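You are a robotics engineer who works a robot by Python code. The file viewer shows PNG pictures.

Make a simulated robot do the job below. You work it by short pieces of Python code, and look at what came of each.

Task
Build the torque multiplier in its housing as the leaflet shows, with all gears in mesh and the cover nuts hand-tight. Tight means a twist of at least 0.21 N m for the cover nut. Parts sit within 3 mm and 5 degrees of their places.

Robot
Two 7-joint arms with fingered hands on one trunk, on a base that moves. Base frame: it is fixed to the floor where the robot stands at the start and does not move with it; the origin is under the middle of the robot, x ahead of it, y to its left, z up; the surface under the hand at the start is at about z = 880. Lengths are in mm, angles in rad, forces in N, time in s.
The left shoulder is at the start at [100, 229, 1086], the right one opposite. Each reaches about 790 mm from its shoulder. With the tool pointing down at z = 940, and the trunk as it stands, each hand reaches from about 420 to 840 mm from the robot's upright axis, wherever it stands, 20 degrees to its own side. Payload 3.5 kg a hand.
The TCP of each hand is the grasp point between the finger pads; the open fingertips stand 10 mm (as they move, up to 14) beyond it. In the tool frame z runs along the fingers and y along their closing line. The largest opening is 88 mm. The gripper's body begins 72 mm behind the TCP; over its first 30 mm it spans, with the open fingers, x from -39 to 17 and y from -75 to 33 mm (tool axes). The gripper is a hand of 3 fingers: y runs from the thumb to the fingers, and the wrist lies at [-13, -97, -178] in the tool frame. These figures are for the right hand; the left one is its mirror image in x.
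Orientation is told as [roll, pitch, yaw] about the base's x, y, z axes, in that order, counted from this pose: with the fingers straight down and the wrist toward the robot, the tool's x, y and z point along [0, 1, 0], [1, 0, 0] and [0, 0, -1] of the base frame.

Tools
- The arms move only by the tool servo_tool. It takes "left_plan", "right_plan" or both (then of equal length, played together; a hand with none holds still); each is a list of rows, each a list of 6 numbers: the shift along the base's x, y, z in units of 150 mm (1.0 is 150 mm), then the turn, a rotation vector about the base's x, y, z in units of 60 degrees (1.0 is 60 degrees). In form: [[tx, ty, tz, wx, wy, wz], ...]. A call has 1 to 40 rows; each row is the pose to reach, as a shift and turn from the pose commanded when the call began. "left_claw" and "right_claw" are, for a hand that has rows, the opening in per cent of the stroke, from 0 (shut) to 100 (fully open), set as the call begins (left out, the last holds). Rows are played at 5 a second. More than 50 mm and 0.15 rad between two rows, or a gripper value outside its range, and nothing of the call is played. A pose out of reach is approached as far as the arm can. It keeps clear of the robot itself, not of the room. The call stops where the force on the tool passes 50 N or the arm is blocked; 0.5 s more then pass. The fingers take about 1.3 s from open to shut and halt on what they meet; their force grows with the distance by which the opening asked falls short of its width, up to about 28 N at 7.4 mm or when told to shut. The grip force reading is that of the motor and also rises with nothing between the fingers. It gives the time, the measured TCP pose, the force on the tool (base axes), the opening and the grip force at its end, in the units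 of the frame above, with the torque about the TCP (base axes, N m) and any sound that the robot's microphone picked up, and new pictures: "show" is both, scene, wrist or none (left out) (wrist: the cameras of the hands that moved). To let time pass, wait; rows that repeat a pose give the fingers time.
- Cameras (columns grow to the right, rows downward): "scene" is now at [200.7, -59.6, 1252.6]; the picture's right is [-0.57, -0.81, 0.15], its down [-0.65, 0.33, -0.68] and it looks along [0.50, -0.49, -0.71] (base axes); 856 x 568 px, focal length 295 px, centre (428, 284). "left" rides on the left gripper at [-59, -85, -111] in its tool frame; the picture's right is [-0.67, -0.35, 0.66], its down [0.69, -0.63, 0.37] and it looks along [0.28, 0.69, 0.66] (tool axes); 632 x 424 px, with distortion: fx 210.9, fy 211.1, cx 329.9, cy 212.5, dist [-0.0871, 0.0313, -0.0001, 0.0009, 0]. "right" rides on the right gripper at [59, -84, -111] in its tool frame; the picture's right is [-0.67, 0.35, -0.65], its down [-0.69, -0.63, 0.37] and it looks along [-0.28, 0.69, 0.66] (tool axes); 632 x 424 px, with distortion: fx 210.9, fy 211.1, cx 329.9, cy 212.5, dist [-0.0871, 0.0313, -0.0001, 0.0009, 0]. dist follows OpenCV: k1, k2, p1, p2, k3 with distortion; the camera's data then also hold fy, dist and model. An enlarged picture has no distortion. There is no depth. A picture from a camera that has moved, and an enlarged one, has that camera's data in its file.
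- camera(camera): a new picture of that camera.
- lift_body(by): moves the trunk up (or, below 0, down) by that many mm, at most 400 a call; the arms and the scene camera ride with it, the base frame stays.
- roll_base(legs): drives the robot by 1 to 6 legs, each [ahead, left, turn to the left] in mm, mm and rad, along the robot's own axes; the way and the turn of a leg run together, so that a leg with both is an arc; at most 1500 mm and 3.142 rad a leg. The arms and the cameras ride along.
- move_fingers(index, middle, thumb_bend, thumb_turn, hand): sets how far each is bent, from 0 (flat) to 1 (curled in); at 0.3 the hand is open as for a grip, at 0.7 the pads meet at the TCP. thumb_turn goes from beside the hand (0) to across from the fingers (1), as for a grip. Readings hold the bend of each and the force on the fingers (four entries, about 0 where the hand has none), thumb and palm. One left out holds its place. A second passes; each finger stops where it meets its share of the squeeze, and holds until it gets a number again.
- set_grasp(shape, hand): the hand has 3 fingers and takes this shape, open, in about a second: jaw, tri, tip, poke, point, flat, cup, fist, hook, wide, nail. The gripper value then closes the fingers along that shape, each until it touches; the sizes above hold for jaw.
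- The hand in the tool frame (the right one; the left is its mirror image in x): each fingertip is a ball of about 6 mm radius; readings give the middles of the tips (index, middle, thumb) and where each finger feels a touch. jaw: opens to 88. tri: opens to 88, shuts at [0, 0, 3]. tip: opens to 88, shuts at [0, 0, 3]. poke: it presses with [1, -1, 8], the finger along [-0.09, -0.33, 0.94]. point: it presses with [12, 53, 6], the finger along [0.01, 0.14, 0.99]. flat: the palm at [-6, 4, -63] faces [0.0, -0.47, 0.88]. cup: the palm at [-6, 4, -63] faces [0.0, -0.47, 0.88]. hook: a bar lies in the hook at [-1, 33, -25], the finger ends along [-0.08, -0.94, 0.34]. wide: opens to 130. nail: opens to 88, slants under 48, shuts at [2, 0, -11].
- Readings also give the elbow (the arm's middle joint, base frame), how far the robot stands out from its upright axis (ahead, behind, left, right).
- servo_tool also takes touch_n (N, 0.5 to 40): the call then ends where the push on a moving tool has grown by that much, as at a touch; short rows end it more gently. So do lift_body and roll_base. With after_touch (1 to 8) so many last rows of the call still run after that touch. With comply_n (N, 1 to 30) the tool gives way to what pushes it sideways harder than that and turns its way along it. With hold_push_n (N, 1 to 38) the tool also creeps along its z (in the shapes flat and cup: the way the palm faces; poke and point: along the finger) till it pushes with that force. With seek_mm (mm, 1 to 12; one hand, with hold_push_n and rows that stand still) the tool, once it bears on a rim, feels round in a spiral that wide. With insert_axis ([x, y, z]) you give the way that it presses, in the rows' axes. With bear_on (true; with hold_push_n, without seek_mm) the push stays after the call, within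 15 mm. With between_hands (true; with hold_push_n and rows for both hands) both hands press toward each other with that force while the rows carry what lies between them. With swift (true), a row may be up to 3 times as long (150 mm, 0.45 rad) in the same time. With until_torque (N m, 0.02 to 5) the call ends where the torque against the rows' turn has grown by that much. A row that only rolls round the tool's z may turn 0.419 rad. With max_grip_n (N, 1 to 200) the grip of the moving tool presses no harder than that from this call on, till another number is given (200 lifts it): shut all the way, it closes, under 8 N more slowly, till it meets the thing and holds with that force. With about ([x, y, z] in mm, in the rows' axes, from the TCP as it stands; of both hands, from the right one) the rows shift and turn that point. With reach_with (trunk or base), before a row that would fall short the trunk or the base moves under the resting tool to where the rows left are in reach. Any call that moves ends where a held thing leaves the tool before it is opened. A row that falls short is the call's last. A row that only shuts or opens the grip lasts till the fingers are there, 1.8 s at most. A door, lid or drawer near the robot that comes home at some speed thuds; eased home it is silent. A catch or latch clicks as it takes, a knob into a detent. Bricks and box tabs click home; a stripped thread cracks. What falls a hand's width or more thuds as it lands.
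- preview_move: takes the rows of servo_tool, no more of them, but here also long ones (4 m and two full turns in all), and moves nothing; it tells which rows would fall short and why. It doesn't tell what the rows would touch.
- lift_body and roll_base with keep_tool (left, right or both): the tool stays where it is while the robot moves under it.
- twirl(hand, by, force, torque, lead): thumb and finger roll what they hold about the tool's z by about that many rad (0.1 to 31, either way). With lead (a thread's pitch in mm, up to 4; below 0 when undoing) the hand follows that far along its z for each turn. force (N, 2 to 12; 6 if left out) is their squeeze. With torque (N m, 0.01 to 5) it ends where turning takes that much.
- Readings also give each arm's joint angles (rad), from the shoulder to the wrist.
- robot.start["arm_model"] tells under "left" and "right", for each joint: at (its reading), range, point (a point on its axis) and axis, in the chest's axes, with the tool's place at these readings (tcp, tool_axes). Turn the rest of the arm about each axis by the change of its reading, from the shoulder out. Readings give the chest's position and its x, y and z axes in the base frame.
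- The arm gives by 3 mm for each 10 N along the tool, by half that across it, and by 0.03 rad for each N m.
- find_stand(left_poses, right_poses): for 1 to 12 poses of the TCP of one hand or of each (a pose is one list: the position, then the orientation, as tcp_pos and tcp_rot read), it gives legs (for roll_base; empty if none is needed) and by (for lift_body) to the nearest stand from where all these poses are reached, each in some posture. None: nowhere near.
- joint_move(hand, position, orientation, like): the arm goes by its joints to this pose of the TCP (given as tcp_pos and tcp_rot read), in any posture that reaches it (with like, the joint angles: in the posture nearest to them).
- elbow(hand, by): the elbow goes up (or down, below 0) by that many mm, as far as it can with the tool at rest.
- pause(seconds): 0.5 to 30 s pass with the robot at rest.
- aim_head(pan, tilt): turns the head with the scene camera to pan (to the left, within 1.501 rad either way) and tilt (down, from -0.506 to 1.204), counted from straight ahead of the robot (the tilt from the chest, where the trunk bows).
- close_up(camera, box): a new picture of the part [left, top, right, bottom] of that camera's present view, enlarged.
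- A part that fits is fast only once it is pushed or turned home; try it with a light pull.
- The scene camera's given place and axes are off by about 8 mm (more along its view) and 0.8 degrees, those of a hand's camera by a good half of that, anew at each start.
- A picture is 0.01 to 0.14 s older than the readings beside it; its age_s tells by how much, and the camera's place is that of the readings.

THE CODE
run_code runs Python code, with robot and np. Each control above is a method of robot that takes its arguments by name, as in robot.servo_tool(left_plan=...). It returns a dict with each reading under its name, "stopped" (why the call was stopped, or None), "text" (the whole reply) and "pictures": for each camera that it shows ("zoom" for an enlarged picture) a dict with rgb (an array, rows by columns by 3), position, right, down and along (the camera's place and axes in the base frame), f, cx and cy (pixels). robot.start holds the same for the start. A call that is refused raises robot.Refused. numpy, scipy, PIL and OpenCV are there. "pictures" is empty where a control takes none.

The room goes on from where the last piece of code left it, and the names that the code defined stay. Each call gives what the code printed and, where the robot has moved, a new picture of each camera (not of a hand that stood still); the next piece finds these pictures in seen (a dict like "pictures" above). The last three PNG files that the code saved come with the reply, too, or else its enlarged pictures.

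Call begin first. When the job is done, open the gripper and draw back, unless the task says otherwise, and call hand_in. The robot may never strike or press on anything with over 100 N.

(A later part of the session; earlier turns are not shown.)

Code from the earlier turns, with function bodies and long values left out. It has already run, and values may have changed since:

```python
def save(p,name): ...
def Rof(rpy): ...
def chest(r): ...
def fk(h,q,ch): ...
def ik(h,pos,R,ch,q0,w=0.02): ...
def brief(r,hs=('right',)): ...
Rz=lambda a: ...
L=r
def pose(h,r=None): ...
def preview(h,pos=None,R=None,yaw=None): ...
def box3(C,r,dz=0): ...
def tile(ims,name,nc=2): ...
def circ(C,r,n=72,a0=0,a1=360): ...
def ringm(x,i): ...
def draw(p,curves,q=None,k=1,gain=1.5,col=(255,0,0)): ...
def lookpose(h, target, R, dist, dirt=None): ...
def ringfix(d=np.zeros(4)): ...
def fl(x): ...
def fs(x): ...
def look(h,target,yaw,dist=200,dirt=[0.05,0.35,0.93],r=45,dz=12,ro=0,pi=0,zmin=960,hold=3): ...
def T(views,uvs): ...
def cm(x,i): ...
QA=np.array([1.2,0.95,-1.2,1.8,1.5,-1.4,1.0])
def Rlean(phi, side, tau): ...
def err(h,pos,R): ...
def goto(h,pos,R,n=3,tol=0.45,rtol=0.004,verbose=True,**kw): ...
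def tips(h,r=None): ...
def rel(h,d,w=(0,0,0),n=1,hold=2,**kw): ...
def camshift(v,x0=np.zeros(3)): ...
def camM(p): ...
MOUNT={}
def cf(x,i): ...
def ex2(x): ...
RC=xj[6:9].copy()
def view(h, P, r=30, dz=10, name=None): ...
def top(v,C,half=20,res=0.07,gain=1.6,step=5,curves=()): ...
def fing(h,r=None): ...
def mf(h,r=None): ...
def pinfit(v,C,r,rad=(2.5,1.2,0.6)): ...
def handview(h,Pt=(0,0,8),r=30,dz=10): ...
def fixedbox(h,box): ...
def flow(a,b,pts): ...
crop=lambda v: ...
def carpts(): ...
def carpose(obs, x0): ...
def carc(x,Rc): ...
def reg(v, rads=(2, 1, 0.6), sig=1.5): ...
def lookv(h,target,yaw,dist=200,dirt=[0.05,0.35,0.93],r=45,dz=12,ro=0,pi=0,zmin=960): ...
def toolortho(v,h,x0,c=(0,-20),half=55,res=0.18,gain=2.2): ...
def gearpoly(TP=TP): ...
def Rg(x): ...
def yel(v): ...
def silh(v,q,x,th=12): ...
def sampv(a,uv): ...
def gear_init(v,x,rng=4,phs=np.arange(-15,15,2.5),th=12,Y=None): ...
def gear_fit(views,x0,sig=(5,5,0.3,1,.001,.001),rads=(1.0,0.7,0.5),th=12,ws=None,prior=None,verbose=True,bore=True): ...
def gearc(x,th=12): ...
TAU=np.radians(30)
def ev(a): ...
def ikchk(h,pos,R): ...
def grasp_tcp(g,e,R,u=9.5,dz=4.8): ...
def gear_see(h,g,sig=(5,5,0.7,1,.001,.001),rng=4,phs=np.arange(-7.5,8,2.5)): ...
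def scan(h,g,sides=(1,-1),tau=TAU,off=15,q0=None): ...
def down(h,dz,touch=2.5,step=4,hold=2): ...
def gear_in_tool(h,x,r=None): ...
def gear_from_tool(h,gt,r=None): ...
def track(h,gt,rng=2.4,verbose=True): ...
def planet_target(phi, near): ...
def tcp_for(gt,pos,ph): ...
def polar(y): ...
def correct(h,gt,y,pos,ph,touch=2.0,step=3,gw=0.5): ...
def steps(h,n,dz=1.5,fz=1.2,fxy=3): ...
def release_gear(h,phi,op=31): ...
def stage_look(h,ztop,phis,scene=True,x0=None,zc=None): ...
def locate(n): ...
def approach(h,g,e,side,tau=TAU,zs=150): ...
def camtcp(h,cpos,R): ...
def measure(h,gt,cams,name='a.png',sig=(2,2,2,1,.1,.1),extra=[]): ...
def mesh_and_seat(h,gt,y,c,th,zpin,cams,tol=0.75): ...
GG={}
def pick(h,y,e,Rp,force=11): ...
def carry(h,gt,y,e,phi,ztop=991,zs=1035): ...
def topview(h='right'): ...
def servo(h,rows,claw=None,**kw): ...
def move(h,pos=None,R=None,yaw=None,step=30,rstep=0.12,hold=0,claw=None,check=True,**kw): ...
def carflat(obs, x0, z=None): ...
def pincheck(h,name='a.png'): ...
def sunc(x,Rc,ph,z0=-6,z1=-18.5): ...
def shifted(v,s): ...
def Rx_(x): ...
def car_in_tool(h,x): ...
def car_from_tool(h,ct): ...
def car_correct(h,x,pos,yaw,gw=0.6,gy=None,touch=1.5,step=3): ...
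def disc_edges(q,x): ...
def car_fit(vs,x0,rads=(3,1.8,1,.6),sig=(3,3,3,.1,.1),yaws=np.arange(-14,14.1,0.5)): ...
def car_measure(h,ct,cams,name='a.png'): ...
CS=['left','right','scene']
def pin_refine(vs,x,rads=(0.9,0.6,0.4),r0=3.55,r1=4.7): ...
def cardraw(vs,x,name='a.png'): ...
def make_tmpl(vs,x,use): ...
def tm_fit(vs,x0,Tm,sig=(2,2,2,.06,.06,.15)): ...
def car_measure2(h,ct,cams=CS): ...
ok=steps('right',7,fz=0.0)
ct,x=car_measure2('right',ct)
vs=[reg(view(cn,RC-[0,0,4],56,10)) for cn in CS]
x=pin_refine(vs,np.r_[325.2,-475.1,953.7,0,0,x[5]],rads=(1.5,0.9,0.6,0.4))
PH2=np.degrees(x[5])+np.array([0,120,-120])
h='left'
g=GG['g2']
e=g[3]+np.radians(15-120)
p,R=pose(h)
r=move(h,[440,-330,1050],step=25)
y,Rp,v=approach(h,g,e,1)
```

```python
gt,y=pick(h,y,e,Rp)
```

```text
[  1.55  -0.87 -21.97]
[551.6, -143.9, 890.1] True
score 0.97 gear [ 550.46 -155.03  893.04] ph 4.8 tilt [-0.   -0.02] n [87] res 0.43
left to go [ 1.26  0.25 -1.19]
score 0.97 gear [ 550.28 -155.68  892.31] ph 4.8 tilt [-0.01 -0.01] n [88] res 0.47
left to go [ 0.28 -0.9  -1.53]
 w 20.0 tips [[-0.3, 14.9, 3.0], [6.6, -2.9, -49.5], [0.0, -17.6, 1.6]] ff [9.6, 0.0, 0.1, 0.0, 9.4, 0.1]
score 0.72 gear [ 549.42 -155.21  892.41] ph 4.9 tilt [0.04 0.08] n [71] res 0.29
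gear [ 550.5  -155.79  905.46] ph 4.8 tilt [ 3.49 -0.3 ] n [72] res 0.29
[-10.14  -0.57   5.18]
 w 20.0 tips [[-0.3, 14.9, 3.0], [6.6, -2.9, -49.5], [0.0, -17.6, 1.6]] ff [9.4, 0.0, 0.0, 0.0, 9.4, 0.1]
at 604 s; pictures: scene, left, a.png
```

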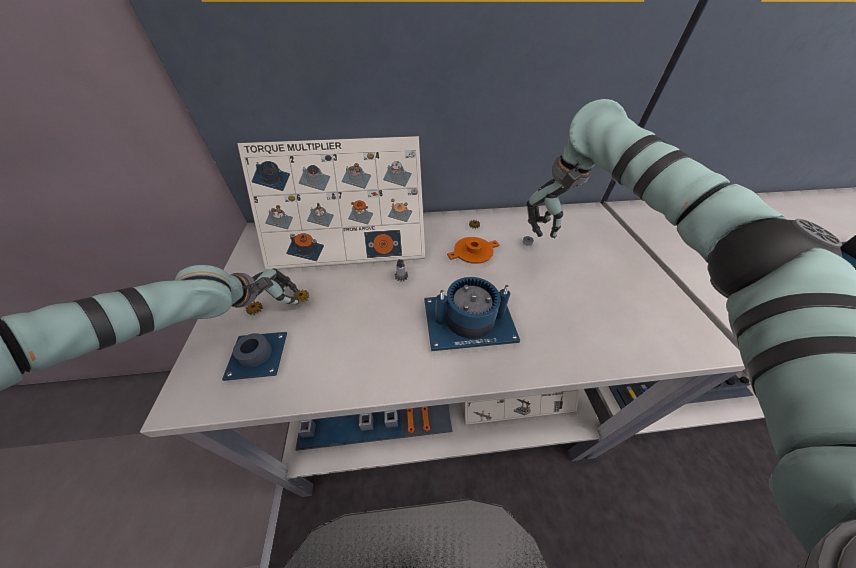

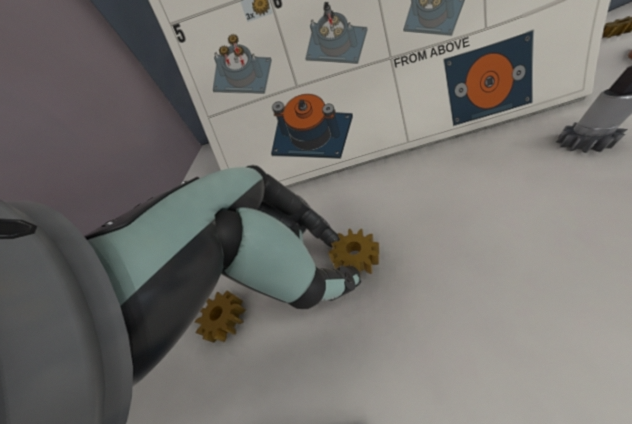

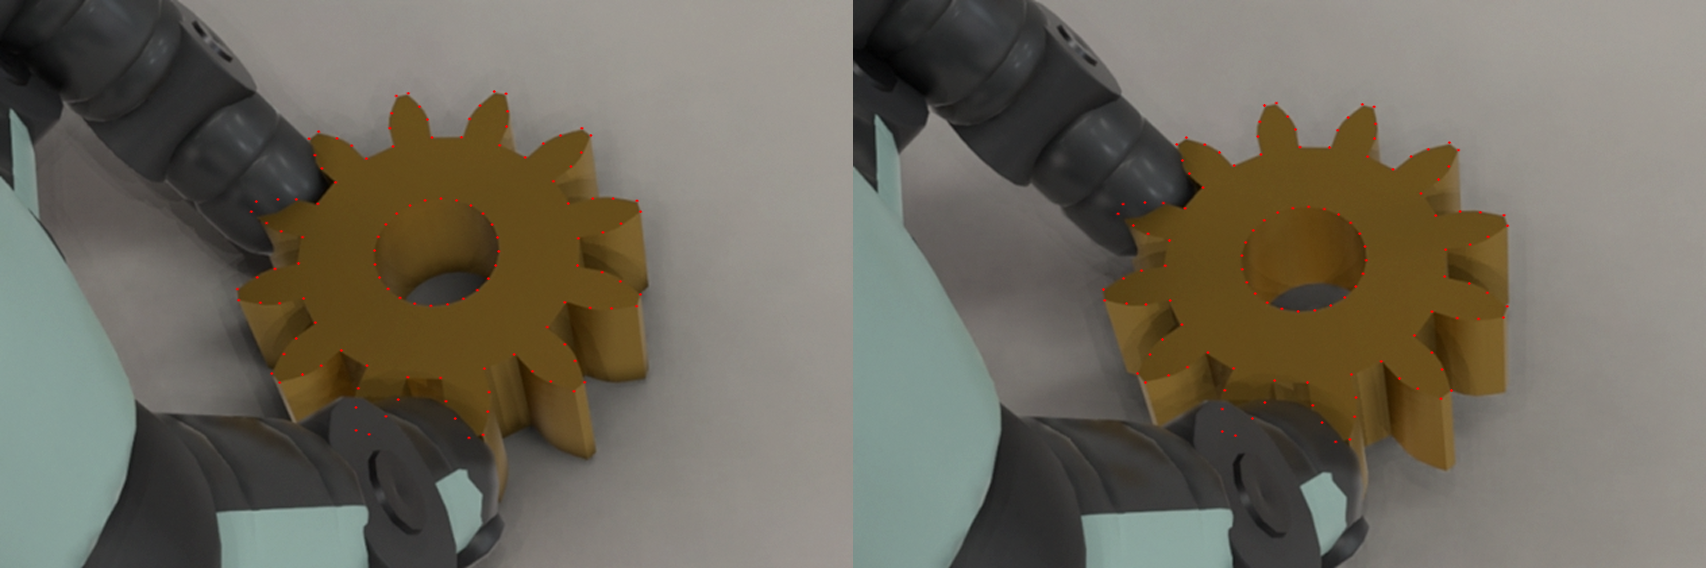

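```python
C2=np.array([325.05,-475.28]); ZP2=965.5
def pin2(phi): return C2+30*ev(phi)[:2]
def carry2(h,gt,y,e,phi,ztop=993,zs=1035):
    c,th=planet_target(phi,phi+y[3]-e); c=pin2(phi); print(c,np.degrees(th))
    t,Rt=tcp_for(gt,np.r_[c,ztop],th); ikchk(h,t,Rt)
    p=pose(h)[0]; r=move(h,[p[0],p[1],zs],step=12)
    pv=preview(h,[t[0],t[1],zs],Rt); assert pv.startswith('every'),pv
    r=move(h,[t[0],t[1],zs],Rt,step=14,rstep=0.06,hold=1); r=down(h,pose(h)[0][2]-t[2]); brief(r,(h,)); print(r[h+'_joint angles']); fing(h)
    return c,th
phi=np.radians(PH2[2]); c,th=carry2(h,gt,y,e,phi)
ex=[circ(np.r_[pin2(np.radians(a)),ZP2],3.55,16) for a in PH2]+[circ(np.r_[C2,971],4.7,16)]
gt,y=measure(h,gt,['left','scene'],extra=ex)
```

```text
[ 308.97 -500.61] -27.65345863584127
ik [ 1.3   0.28 -1.13  1.36  1.19 -0.94  1.44] 0.0 margin 0.68 elbow [ 310.58  -59.75 1129.66]
t=617 stopped=None 
 left pos [318.3, -491.8, 988.7] rot [-0.583, -0.007, -0.743] F [0.0, -0.4, -0.6] M [0.01, -0.01, -0.02] w 19.3 gf 10.4 left joints allow a turn about the tool's z of: [0.349, -1.571]
[1.482, 0.361, -1.414, 1.388, 1.21, -0.717, 1.593]
 w 19.3 tips [[-1.0, 15.1, 2.7], [7.0, -1.7, -49.6], [0.3, -16.2, 1.9]] ff [11.8, 0.0, 0.1, 0.1, 12.2, 0.0]
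gear [ 309.33 -500.29  989.31] ph -29.7 tilt [ 0.64 -2.7 ] n [71, 69] res 0.31
  score 0.68 in hand [-10.25  -0.72   5.88] polar [  29.51 -122.86] shifts [-0.46 -0.29 -0.11] [ 0.13 -0.28 -0.16]
at 617 s; pictures: scene, left, a.png
```

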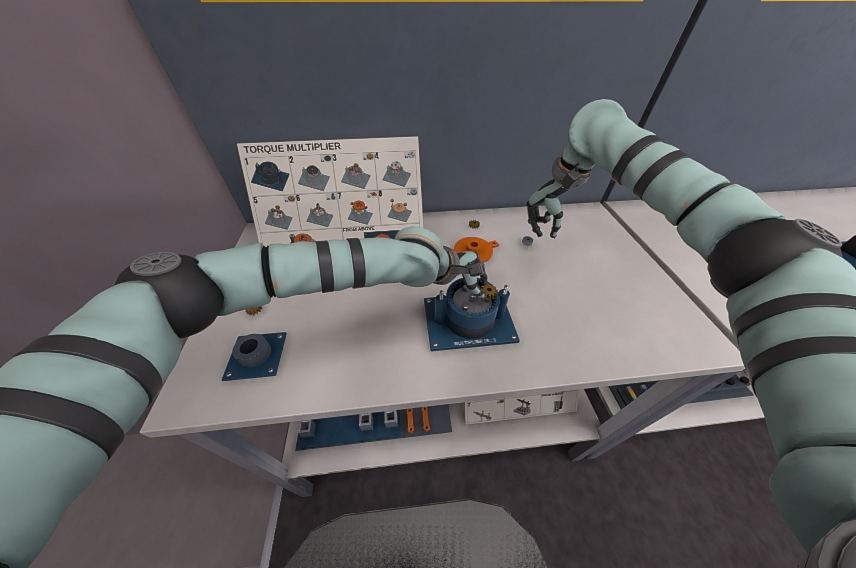

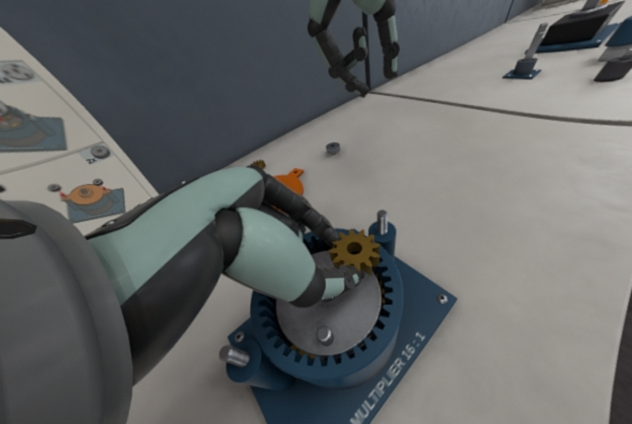

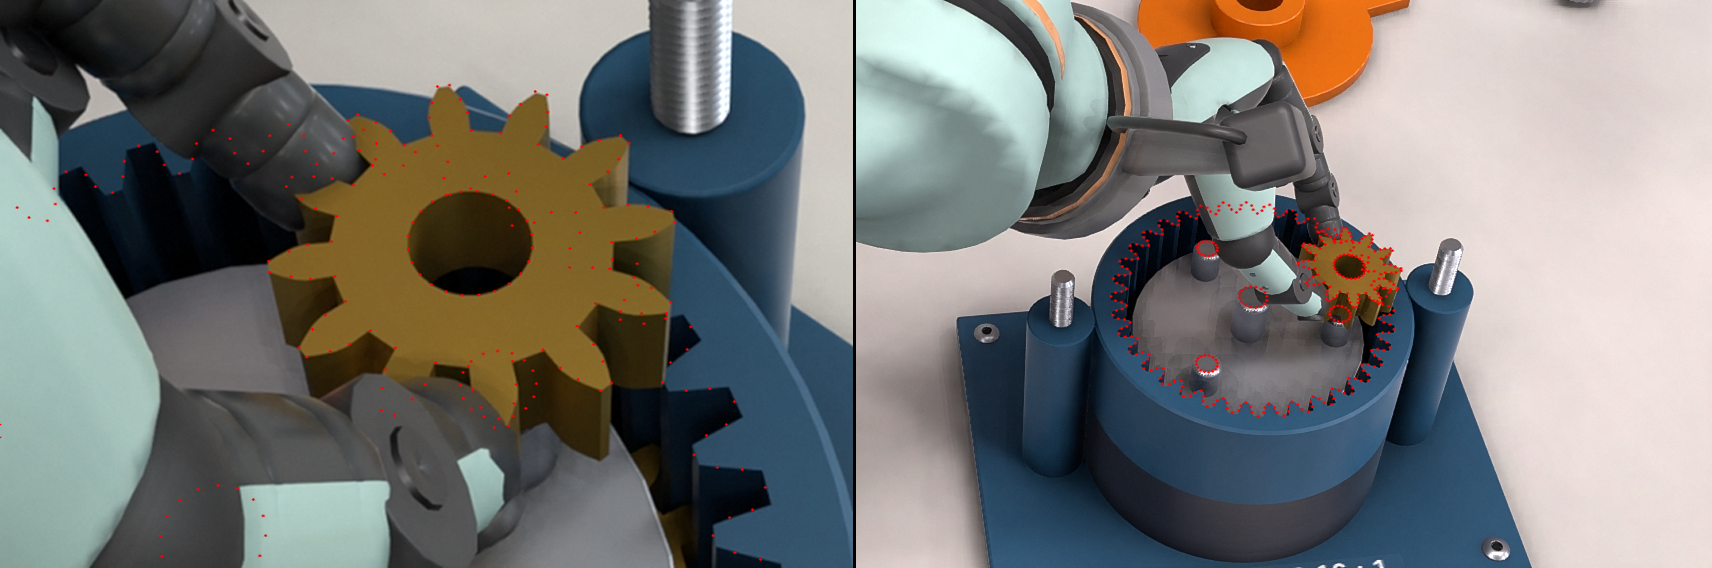

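```python
cams=['left','scene']
def hover2(h,gt,y,c,th,cams,z=981.5,tol=0.6,n=4):
    for i in range(n):
        r=correct(h,gt,y,np.r_[c,z],th,step=2,gw=0.7); gt,y=measure(h,gt,cams,extra=ex)
        off=(y[:3]-12*Rg(y)[:,2])[:2]-c; dph=np.degrees(y[3]-th); print('  off',off,'dph %.1f'%dph)
        if (np.linalg.norm(off)<tol and abs(dph)<1.5 and np.degrees(np.hypot(*y[4:6]))<2) or r['stopped']: break
    return gt,y
gt,y=hover2(h,gt,y,c,th,cams)
```

```text
correct d [-0.59 -0.12 -8.16] w [-0.48  1.88  1.42]
  -> None [ 0.13  0.11 -0.32] [11.6, 0.0, 0.0, 0.1, 11.8, 0.1]
gear [ 309.25 -500.73  982.94] ph -28.0 tilt [ 1.45 -0.41] n [71, 70] res 0.30
  score 0.70 in hand [-10.29  -0.73   5.74] polar [  29.93 -122.52] shifts [-1.53 -0.34  1.99] [ 0.17 -0.34 -0.18]
  off [0.36 0.18] dph -0.4
at 619 s; pictures: scene, left, a.png
```

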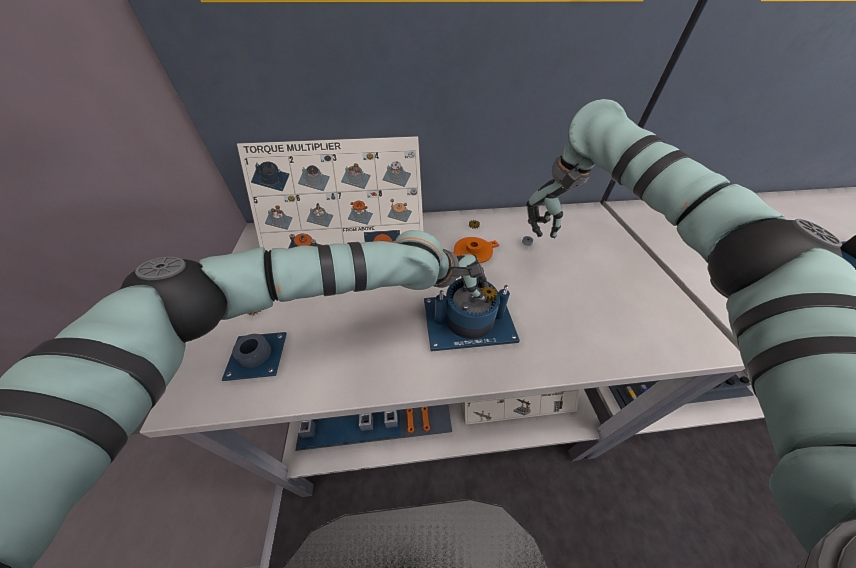

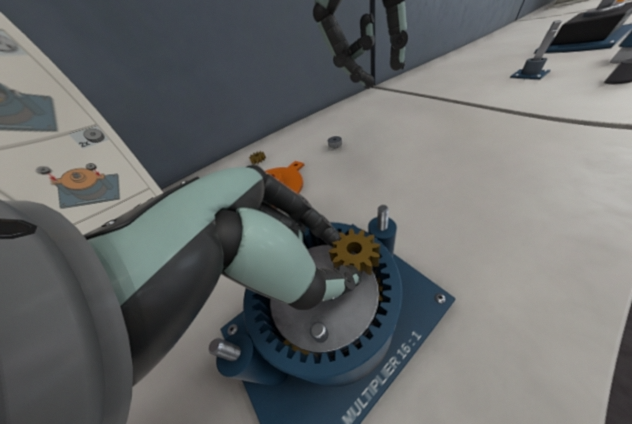

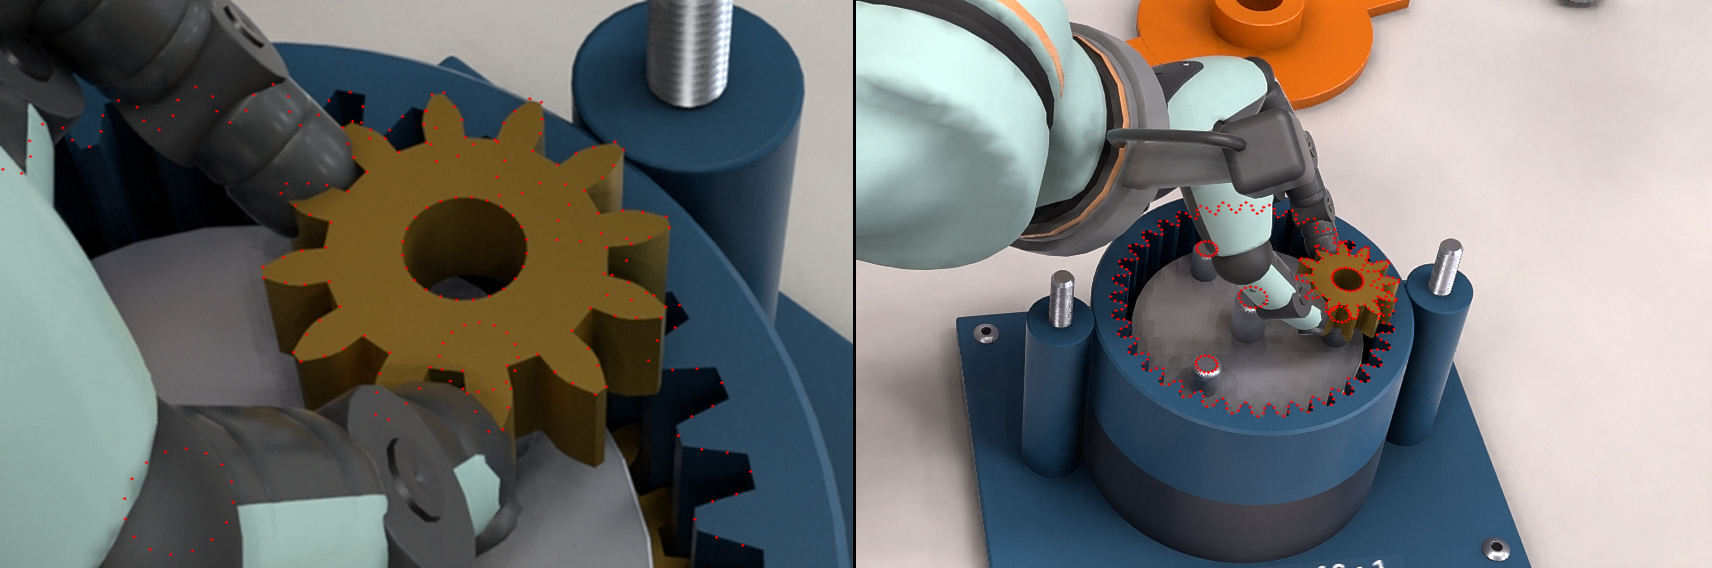

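```python
r=rel(h,(-0.35,0,0),hold=1)
ok=steps(h,6); gt,y=measure(h,gt,cams,extra=ex); print(ok,y[:2]-c)
```

```text
[316.5, -492.9, 979.3] [-0.22  0.15 -0.64] [11.2, 0.1, 0.0, 0.0, 11.7, 0.0] 20.3
[315.1, -492.6, 978.7] [ 0.16 -0.13 -0.58] [11.4, 0.0, 0.1, 0.0, 11.8, 0.0] 20.3
[315.7, -493.9, 975.9] [-0.05 -0.03 -0.46] [11.4, 0.1, 0.0, 0.1, 11.9, 0.0] 20.3
[317.3, -493.4, 974.5] [ 0.14  0.23 -0.48] [11.4, 0.0, 0.0, 0.0, 11.5, 0.0] 20.3
[316.2, -492.7, 972.8] [ 0.09  0.14 -0.28] [11.4, 0.0, 0.0, 0.0, 11.7, 0.1] 20.3
[316.9, -492.5, 972.1] [-0.13  0.33 -0.62] [11.5, 0.0, 0.0, 0.0, 12.2, 0.0] 20.3
gear [ 309.36 -501.13  974.51] ph -27.6 tilt [ 1.56 -0.31] n [71, 67] res 0.28
  score 0.67 in hand [-10.33  -1.01   5.69] polar [  30.21 -121.94] shifts [ 0.91 -0.43  1.19] [ 0.17 -0.32 -0.21]
True [ 0.39 -0.52]
at 625 s; pictures: scene, left, a.png
```

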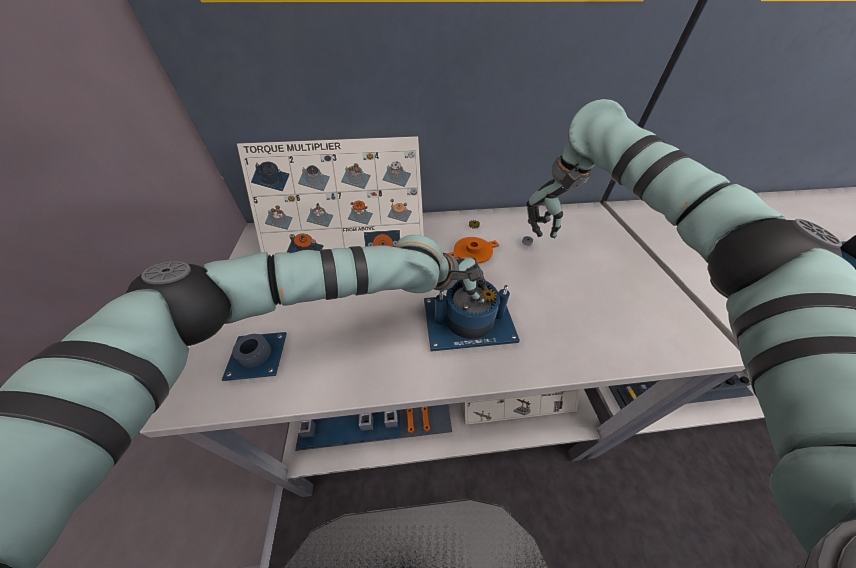

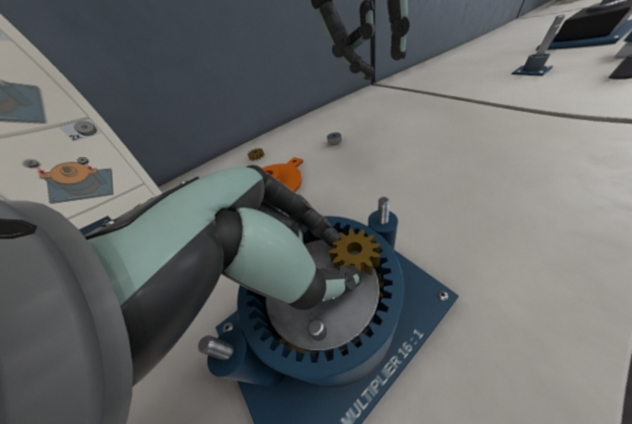

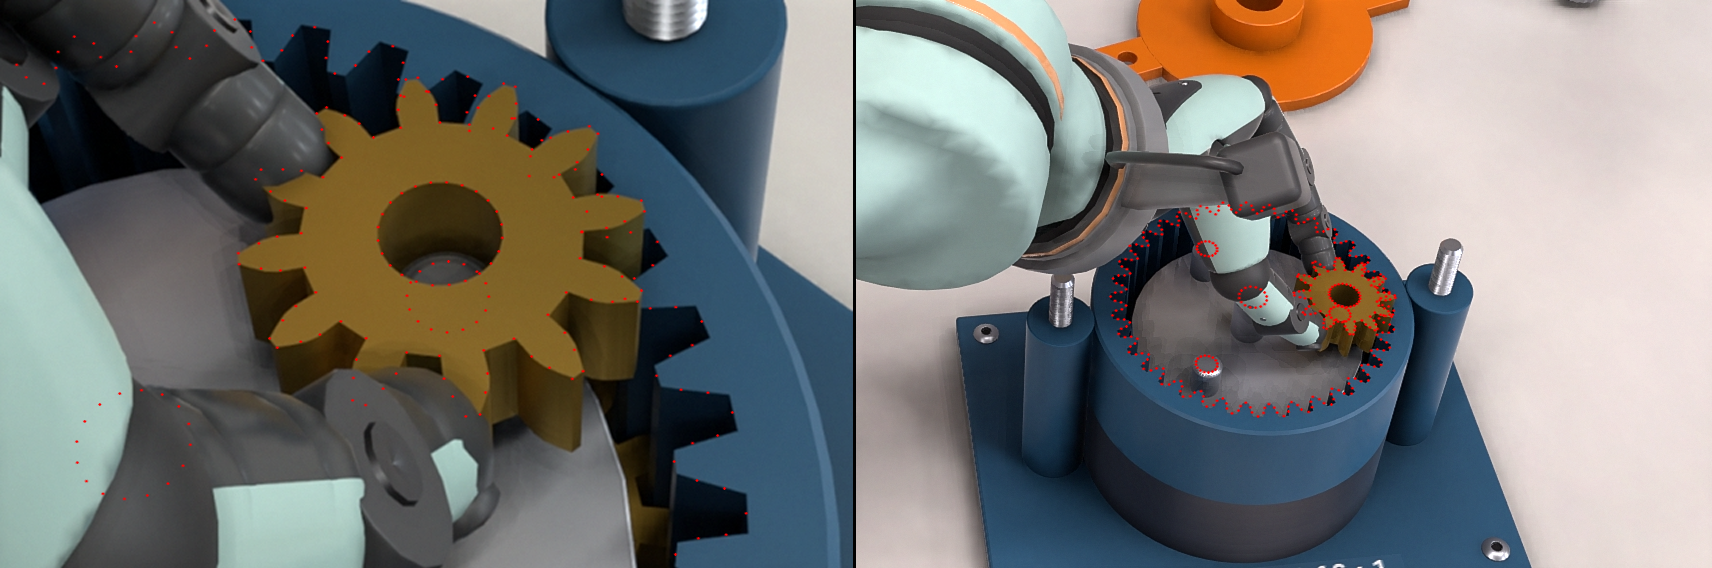

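```python
ok=steps(h,7); gt,y=measure(h,gt,cams,extra=ex); print(ok,y[:2]-c)
```

```text
[318.1, -492.3, 971.2] [-0.9   0.88 -0.23] [10.7, 0.0, 0.0, 0.0, 13.0, 0.0] 20.7
[318.3, -492.6, 969.5] [ 0.46 -0.55 -0.33] [11.6, 0.0, 0.1, 0.0, 12.0, 0.1] 20.7
[317.6, -491.3, 967.8] [ 0.07 -0.44 -0.27] [11.7, 0.0, 0.0, 0.1, 11.7, 0.0] 20.7
[317.4, -491.9, 966.9] [-0.14 -0.14 -0.65] [11.6, 0.1, 0.1, 0.1, 12.0, 0.1] 20.7
[315.9, -491.2, 965.1] [-0.09 -0.34 -0.54] [11.7, 0.0, 0.1, 0.0, 11.9, 0.0] 20.7
[317.9, -492.5, 963.6] [-0.09 -0.33  0.91] [11.4, 0.0, 0.0, 0.1, 12.7, 0.0] 21.2
[318.0, -492.4, 963.1] [-0.46 -0.46  3.99] [12.0, 0.0, 0.0, 0.0, 13.1, 0.0] 21.3
gear [ 309.   -499.93  965.34] ph -26.9 tilt [-0.38 -0.1 ] n [68, 57] res 0.36
  score 0.68 in hand [-10.09  -1.19   4.99] polar [  29.4  -123.77] shifts [-0.82  0.11  0.58] [ 0.15 -0.44 -0.32]
False [0.03 0.67]
at 631 s; pictures: scene, left, a.png
```

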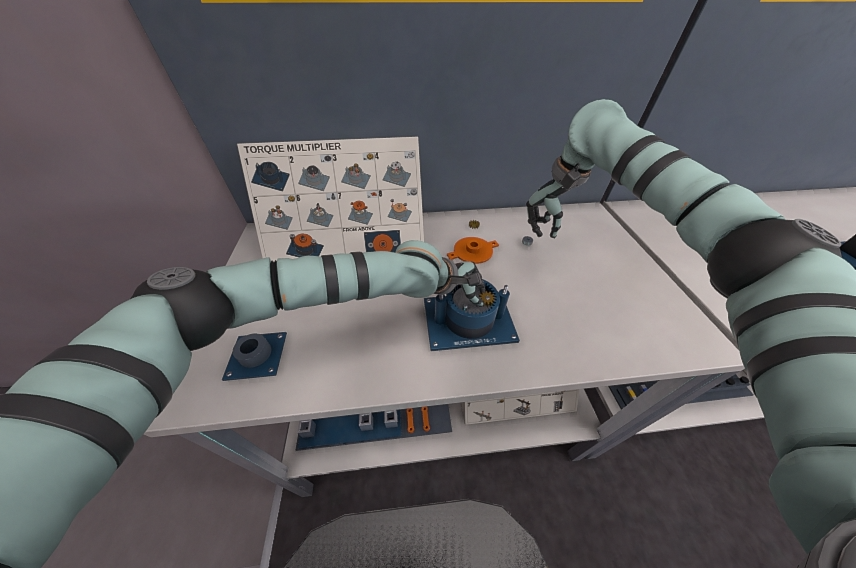

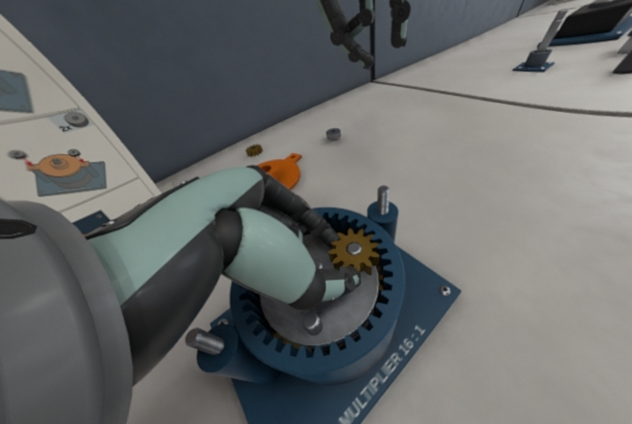

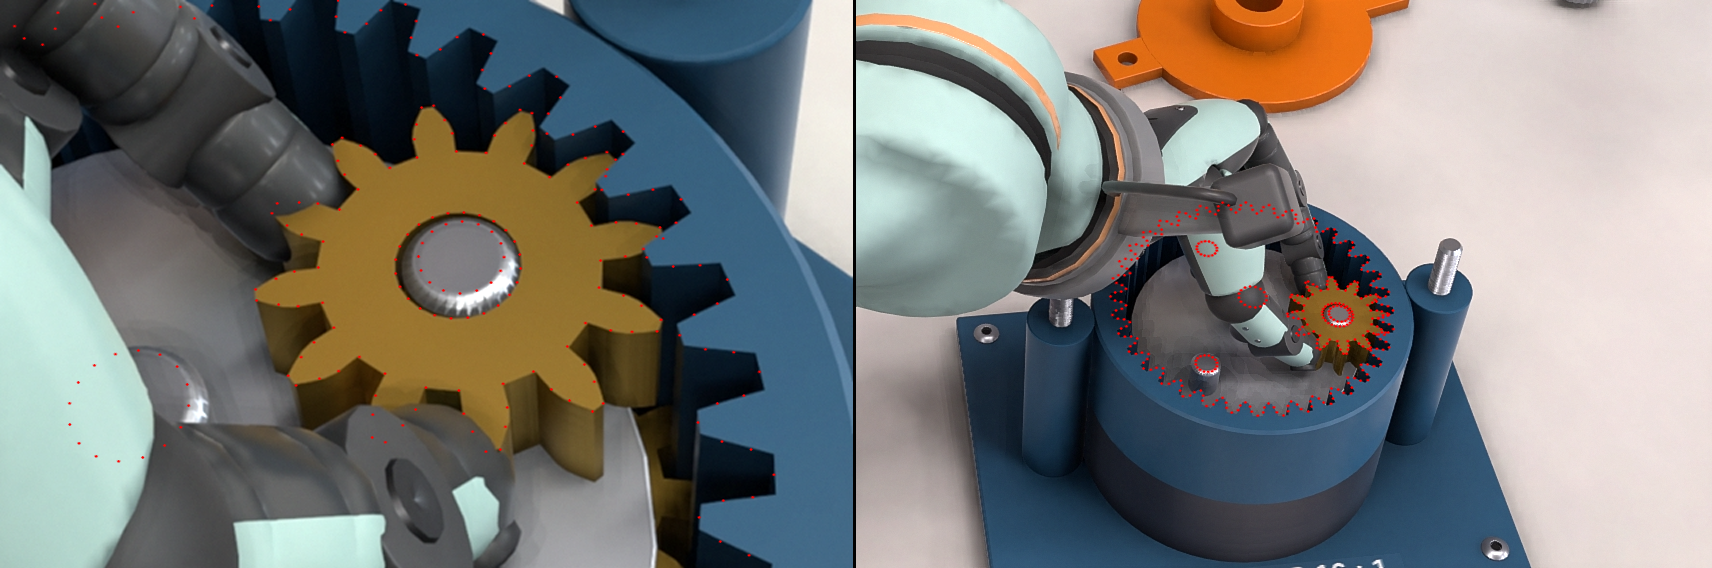

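```python
release_gear(h,phi,op=35)
p,R=pose(h); r=move(h,[430,-300,1060],Rof([0,0,-0.8]),step=25)
vsn=reg(view('scene',RC,56,10)); ya,sc=gear_init(vsn,np.r_[y[:2],965.5,y[3],0,0],2,np.arange(-12.5,13,2.5)); ya=gear_fit([vsn],ya,sig=(2,2,.3,1,.01,.01)); print(polar(ya))
save(draw(vsn,gearc(ya)+ex,None,1.5,1.4),'a.png')
for hh in ('left','right'):
    for a in PH2[:2]:
        print(hh,a); g=np.r_[pin2(np.radians(a)),966,np.radians(a)-np.radians(15),0,0]
        for side in (1,-1):
            R=Rlean(np.radians(a),side,TAU); t=grasp_tcp(g,np.radians(a),R); q,er,m=ik(hh,t,R,chest(L),QA,w=0.1); print('  side',side,q,'err %.1f m %.2f'%(er,m),fk(hh,q,chest(L))[2][3].round())
print('g1'); scan('left',GG['g1']); print('g4'); scan('right',GG['g4'])
```

```text
[-0.2   0.25  1.53]
 w 32.4 tips [[-0.8, 20.3, 3.1], [7.0, -1.7, -49.6], [0.5, -22.0, 1.8]] ff [0.9, 0.1, 0.1, 0.0, 0.2, 0.0]
[ 0.12  0.18 -0.11] [0.0, 0.0, 0.0, 0.0, 0.0, 0.0]
[ 0.01 -0.08  0.22] [0.1, 0.0, 0.1, 0.1, 0.0, 0.1]
gear [ 308.61 -499.97  965.5 ] ph -26.3 tilt [-0.11  0.2 ] n [81] res 0.23
(np.float64(29.646614426736623), np.float64(-124.36134283733671))
left -2.406046169305355
  side 1 [ 1.81 -0.4  -2.54  0.18  2.86 -1.72  3.  ] err 11.8 m 0.00 [ 171. -219. 1190.]
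  side -1 [ 1.39  0.2  -1.29  1.34  0.97 -1.12  0.51] err 0.0 m 0.60 [ 299.  -91. 1150.]
left 117.59395383069464
  side 1 [ 1.57 -0.18 -0.9   0.2   2.43 -2.06 -0.72] err 7.6 m 0.16 [ 225. -187. 1187.]
  side -1 [ 1.74 -0.4  -1.55  0.29  2.06 -2.25  2.44] err 5.9 m 0.00 [ 158. -226. 1194.]
right -2.406046169305355
  side 1 [ 0.72  0.71 -0.44  1.61  1.89 -1.5  -1.06] err 0.0 m 0.90 [ -14. -607. 1054.]
  side -1 [ 0.5  -0.1  -0.24  1.84  0.09 -2.16  2.29] err 0.0 m 0.30 [   8. -387.  954.]
right 117.59395383069464
  side 1 [ 1.8   0.6  -2.15  1.19  2.86 -1.72  3.  ] err 8.2 m 0.00 [ 132. -535. 1287.]
  side -1 [ 0.73  0.67 -0.39  1.48  2.   -1.63  0.31] err 0.0 m 0.86 [  -4. -599. 1050.]
g1
side 1 k -4 e -118 [ 0.62  0.66 -0.02  1.05  1.62 -1.34  0.21] m 1.02 elbow [ 262.  150. 1034.]
side 1 k -3 e -88 [ 0.47  0.88 -0.36  1.47  1.1  -0.93  1.15] m 1.04 elbow [ 235.  213. 1046.]
side 1 k -2 e -58 [ 0.39  0.39  0.02  1.64  0.46 -1.43  1.64] m 0.79 elbow [187. 115. 961.]
side -1 k -1 e -28 [ 0.64  0.64 -0.    1.09  1.85 -1.69 -1.46] m 1.01 elbow [ 265.  141. 1033.]
side -1 k 0 e 2 [ 0.55  0.91 -0.45  1.45  1.52 -0.95 -0.87] m 1.06 elbow [ 251.  210. 1062.]
side -1 k 1 e 32 [ 0.66  0.98 -0.73  1.61  0.85 -0.98  0.26] m 0.91 elbow [ 269.  206. 1086.]
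side -1 k 2 e 62 [ 0.84  0.87 -0.92  1.54  0.77 -1.45  1.03] m 0.98 elbow [ 297.  158. 1093.]
side -1 k 3 e 92 [ 1.08  0.73 -1.14  1.25  1.04 -1.83  1.62] m 1.03 elbow [ 326.   90. 1119.]
side -1 k 4 e 122 [ 1.24  0.47 -1.2   0.66  1.3  -2.    1.9 ] m 0.63 elbow [ 326.   -2. 1131.]
g4
at 641 s; pictures: scene, left, a.png
```

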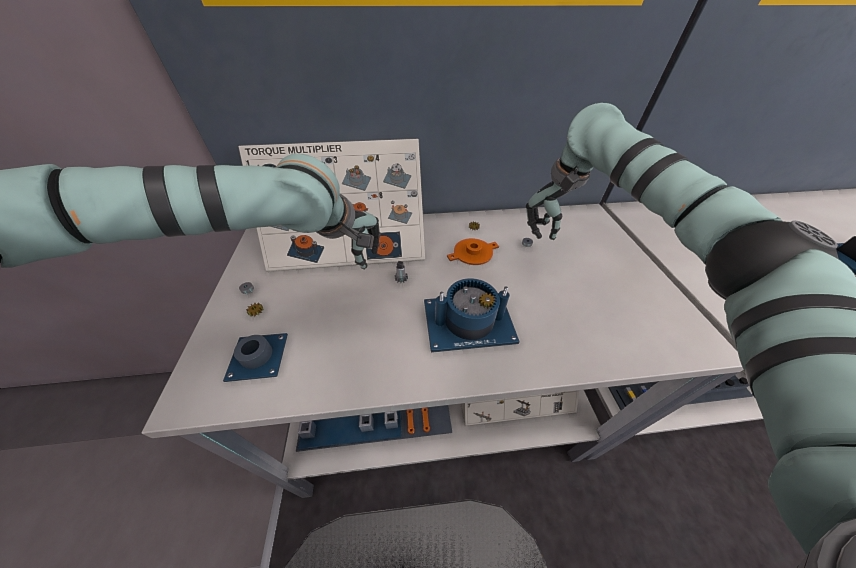

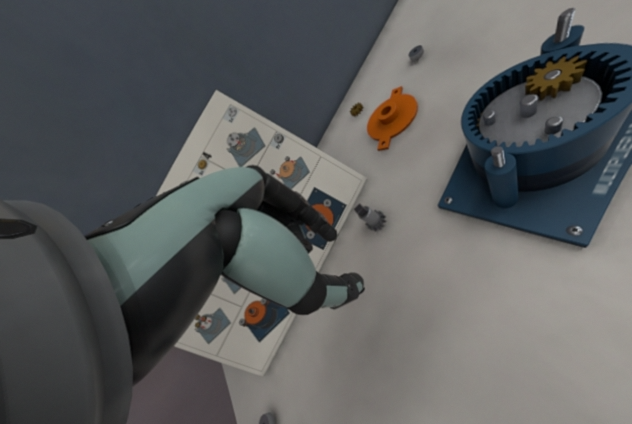

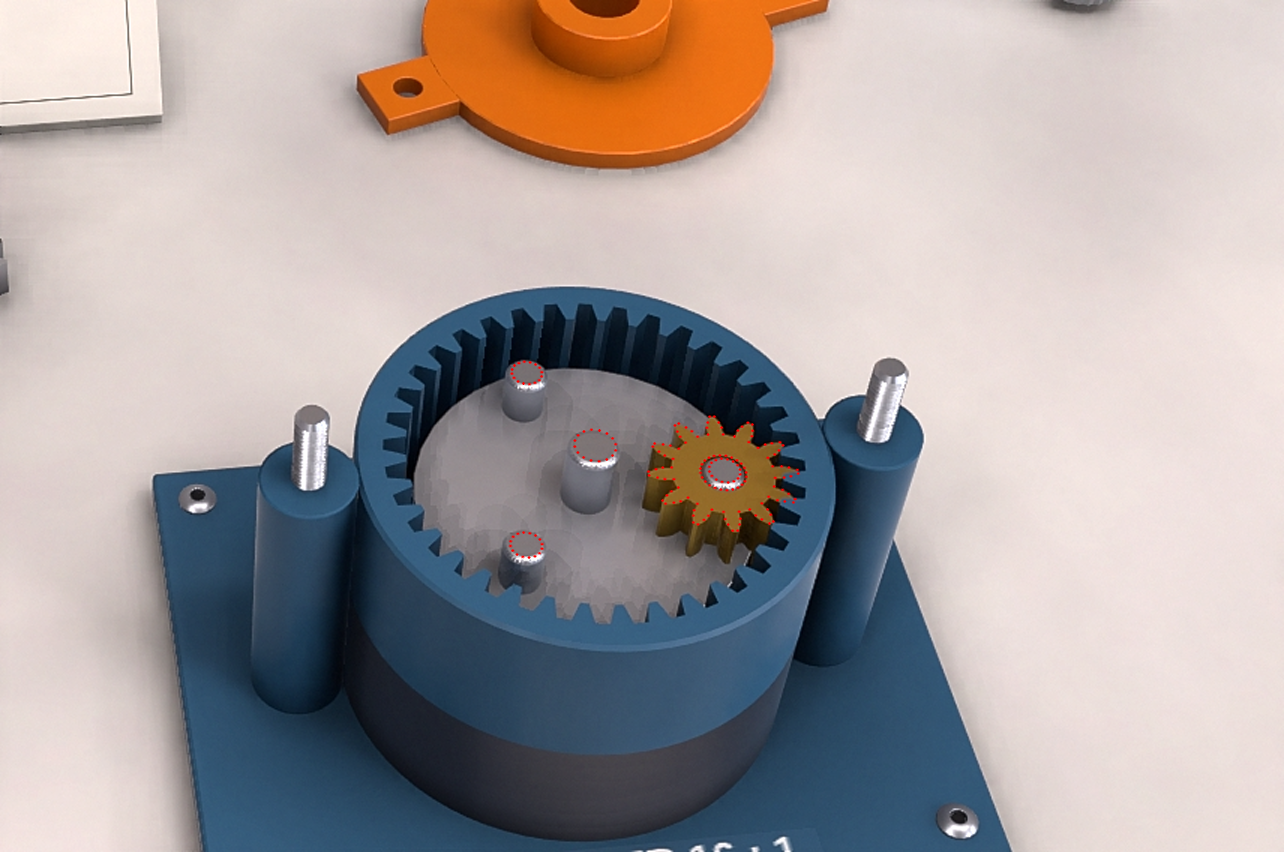

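```python
h='left'; g=GG['g1']; e=g[3]+np.radians(15+30); print(np.degrees(e))
r=move(h,[500,-150,1050],Rof([0,0,-0.9]),step=30)
y,Rp,v=approach(h,g,e,-1); vsn=view('scene',g[:3],45,20)
tile([draw(v,gearc(y),None,1.35,1.2),draw(vsn,gearc(g)+[tips(h)],None,1,1.2)],'a.png')
```

```text
31.517661152486184
[1.182, 1.211, -1.496, 1.676, 0.777, -0.717, 0.723]
score 0.8731456234793745
gear [577.5  -49.49 891.31] ph -13.4 tilt [0.   0.01] n [80] res 0.38
at 650 s; pictures: scene, left, a.png
```

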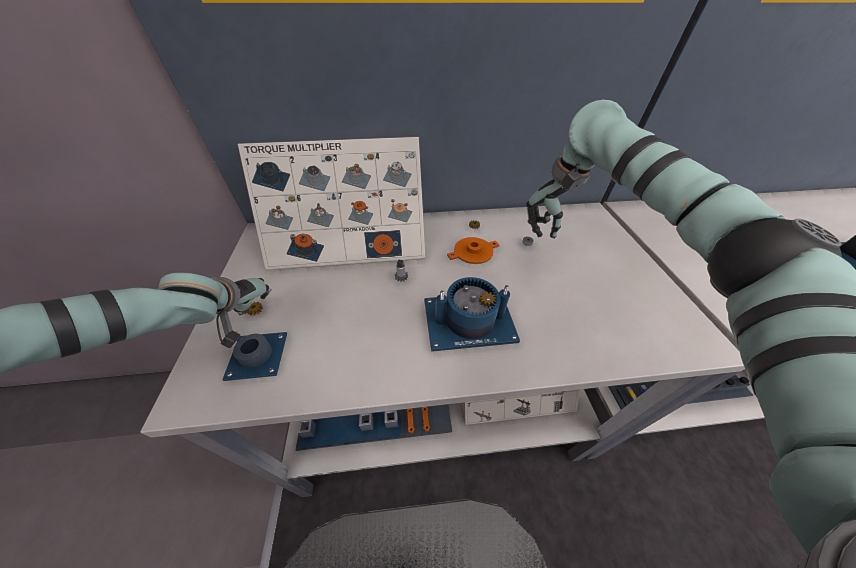

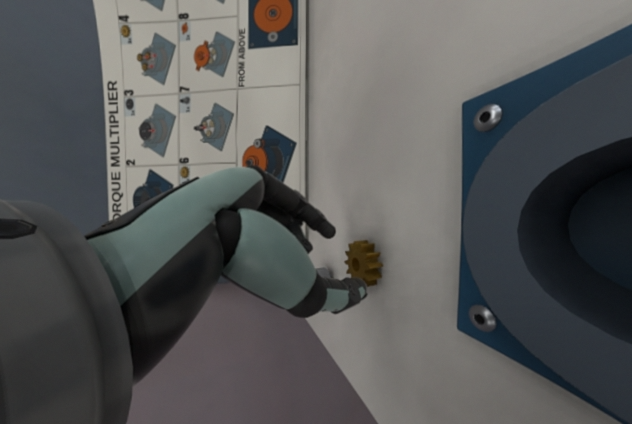

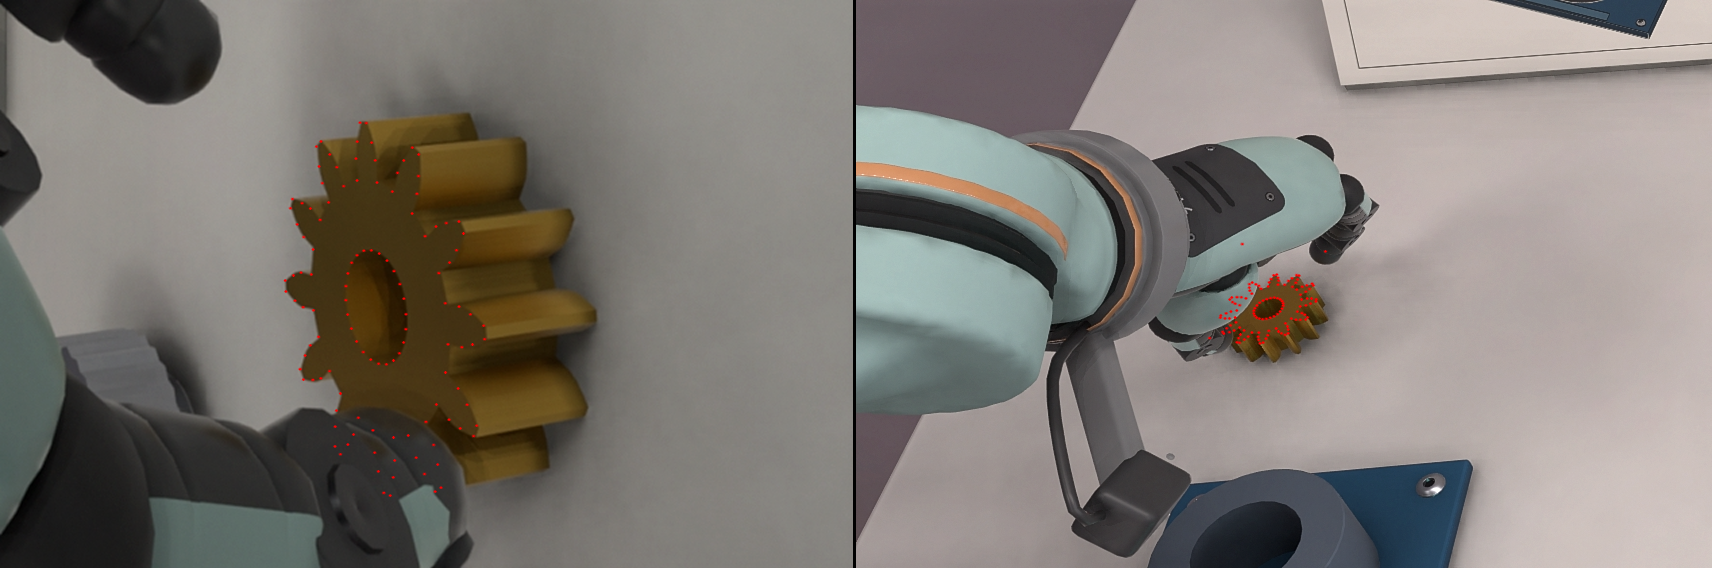

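```python
print(pose(h)[0]+pose(h)[1]@MOUNT[h][0])
r=rel(h,(0,0,40),n=3,hold=0)
e=g[3]+np.radians(15+60)
y,Rp,v=approach(h,g,e,-1,zs=75); print(pose(h)[0]+pose(h)[1]@MOUNT[h][0]); vsn=view('scene',g[:3],45,20)
tile([draw(v,gearc(y),None,1.35,1.2),draw(vsn,gearc(g)+[tips(h)],None,1,1.2)],'a.png')
```

```text
[431.98 -41.13 976.16]
[1.232, 1.038, -1.484, 1.616, 0.932, -1.318, 1.323]
score 0.696752731440028
gear [578.26 -50.19 891.98] ph -13.5 tilt [-0.    0.01] n [82] res 0.44
[ 443.45 -117.05  978.02]
at 656 s; pictures: scene, left, a.png
```

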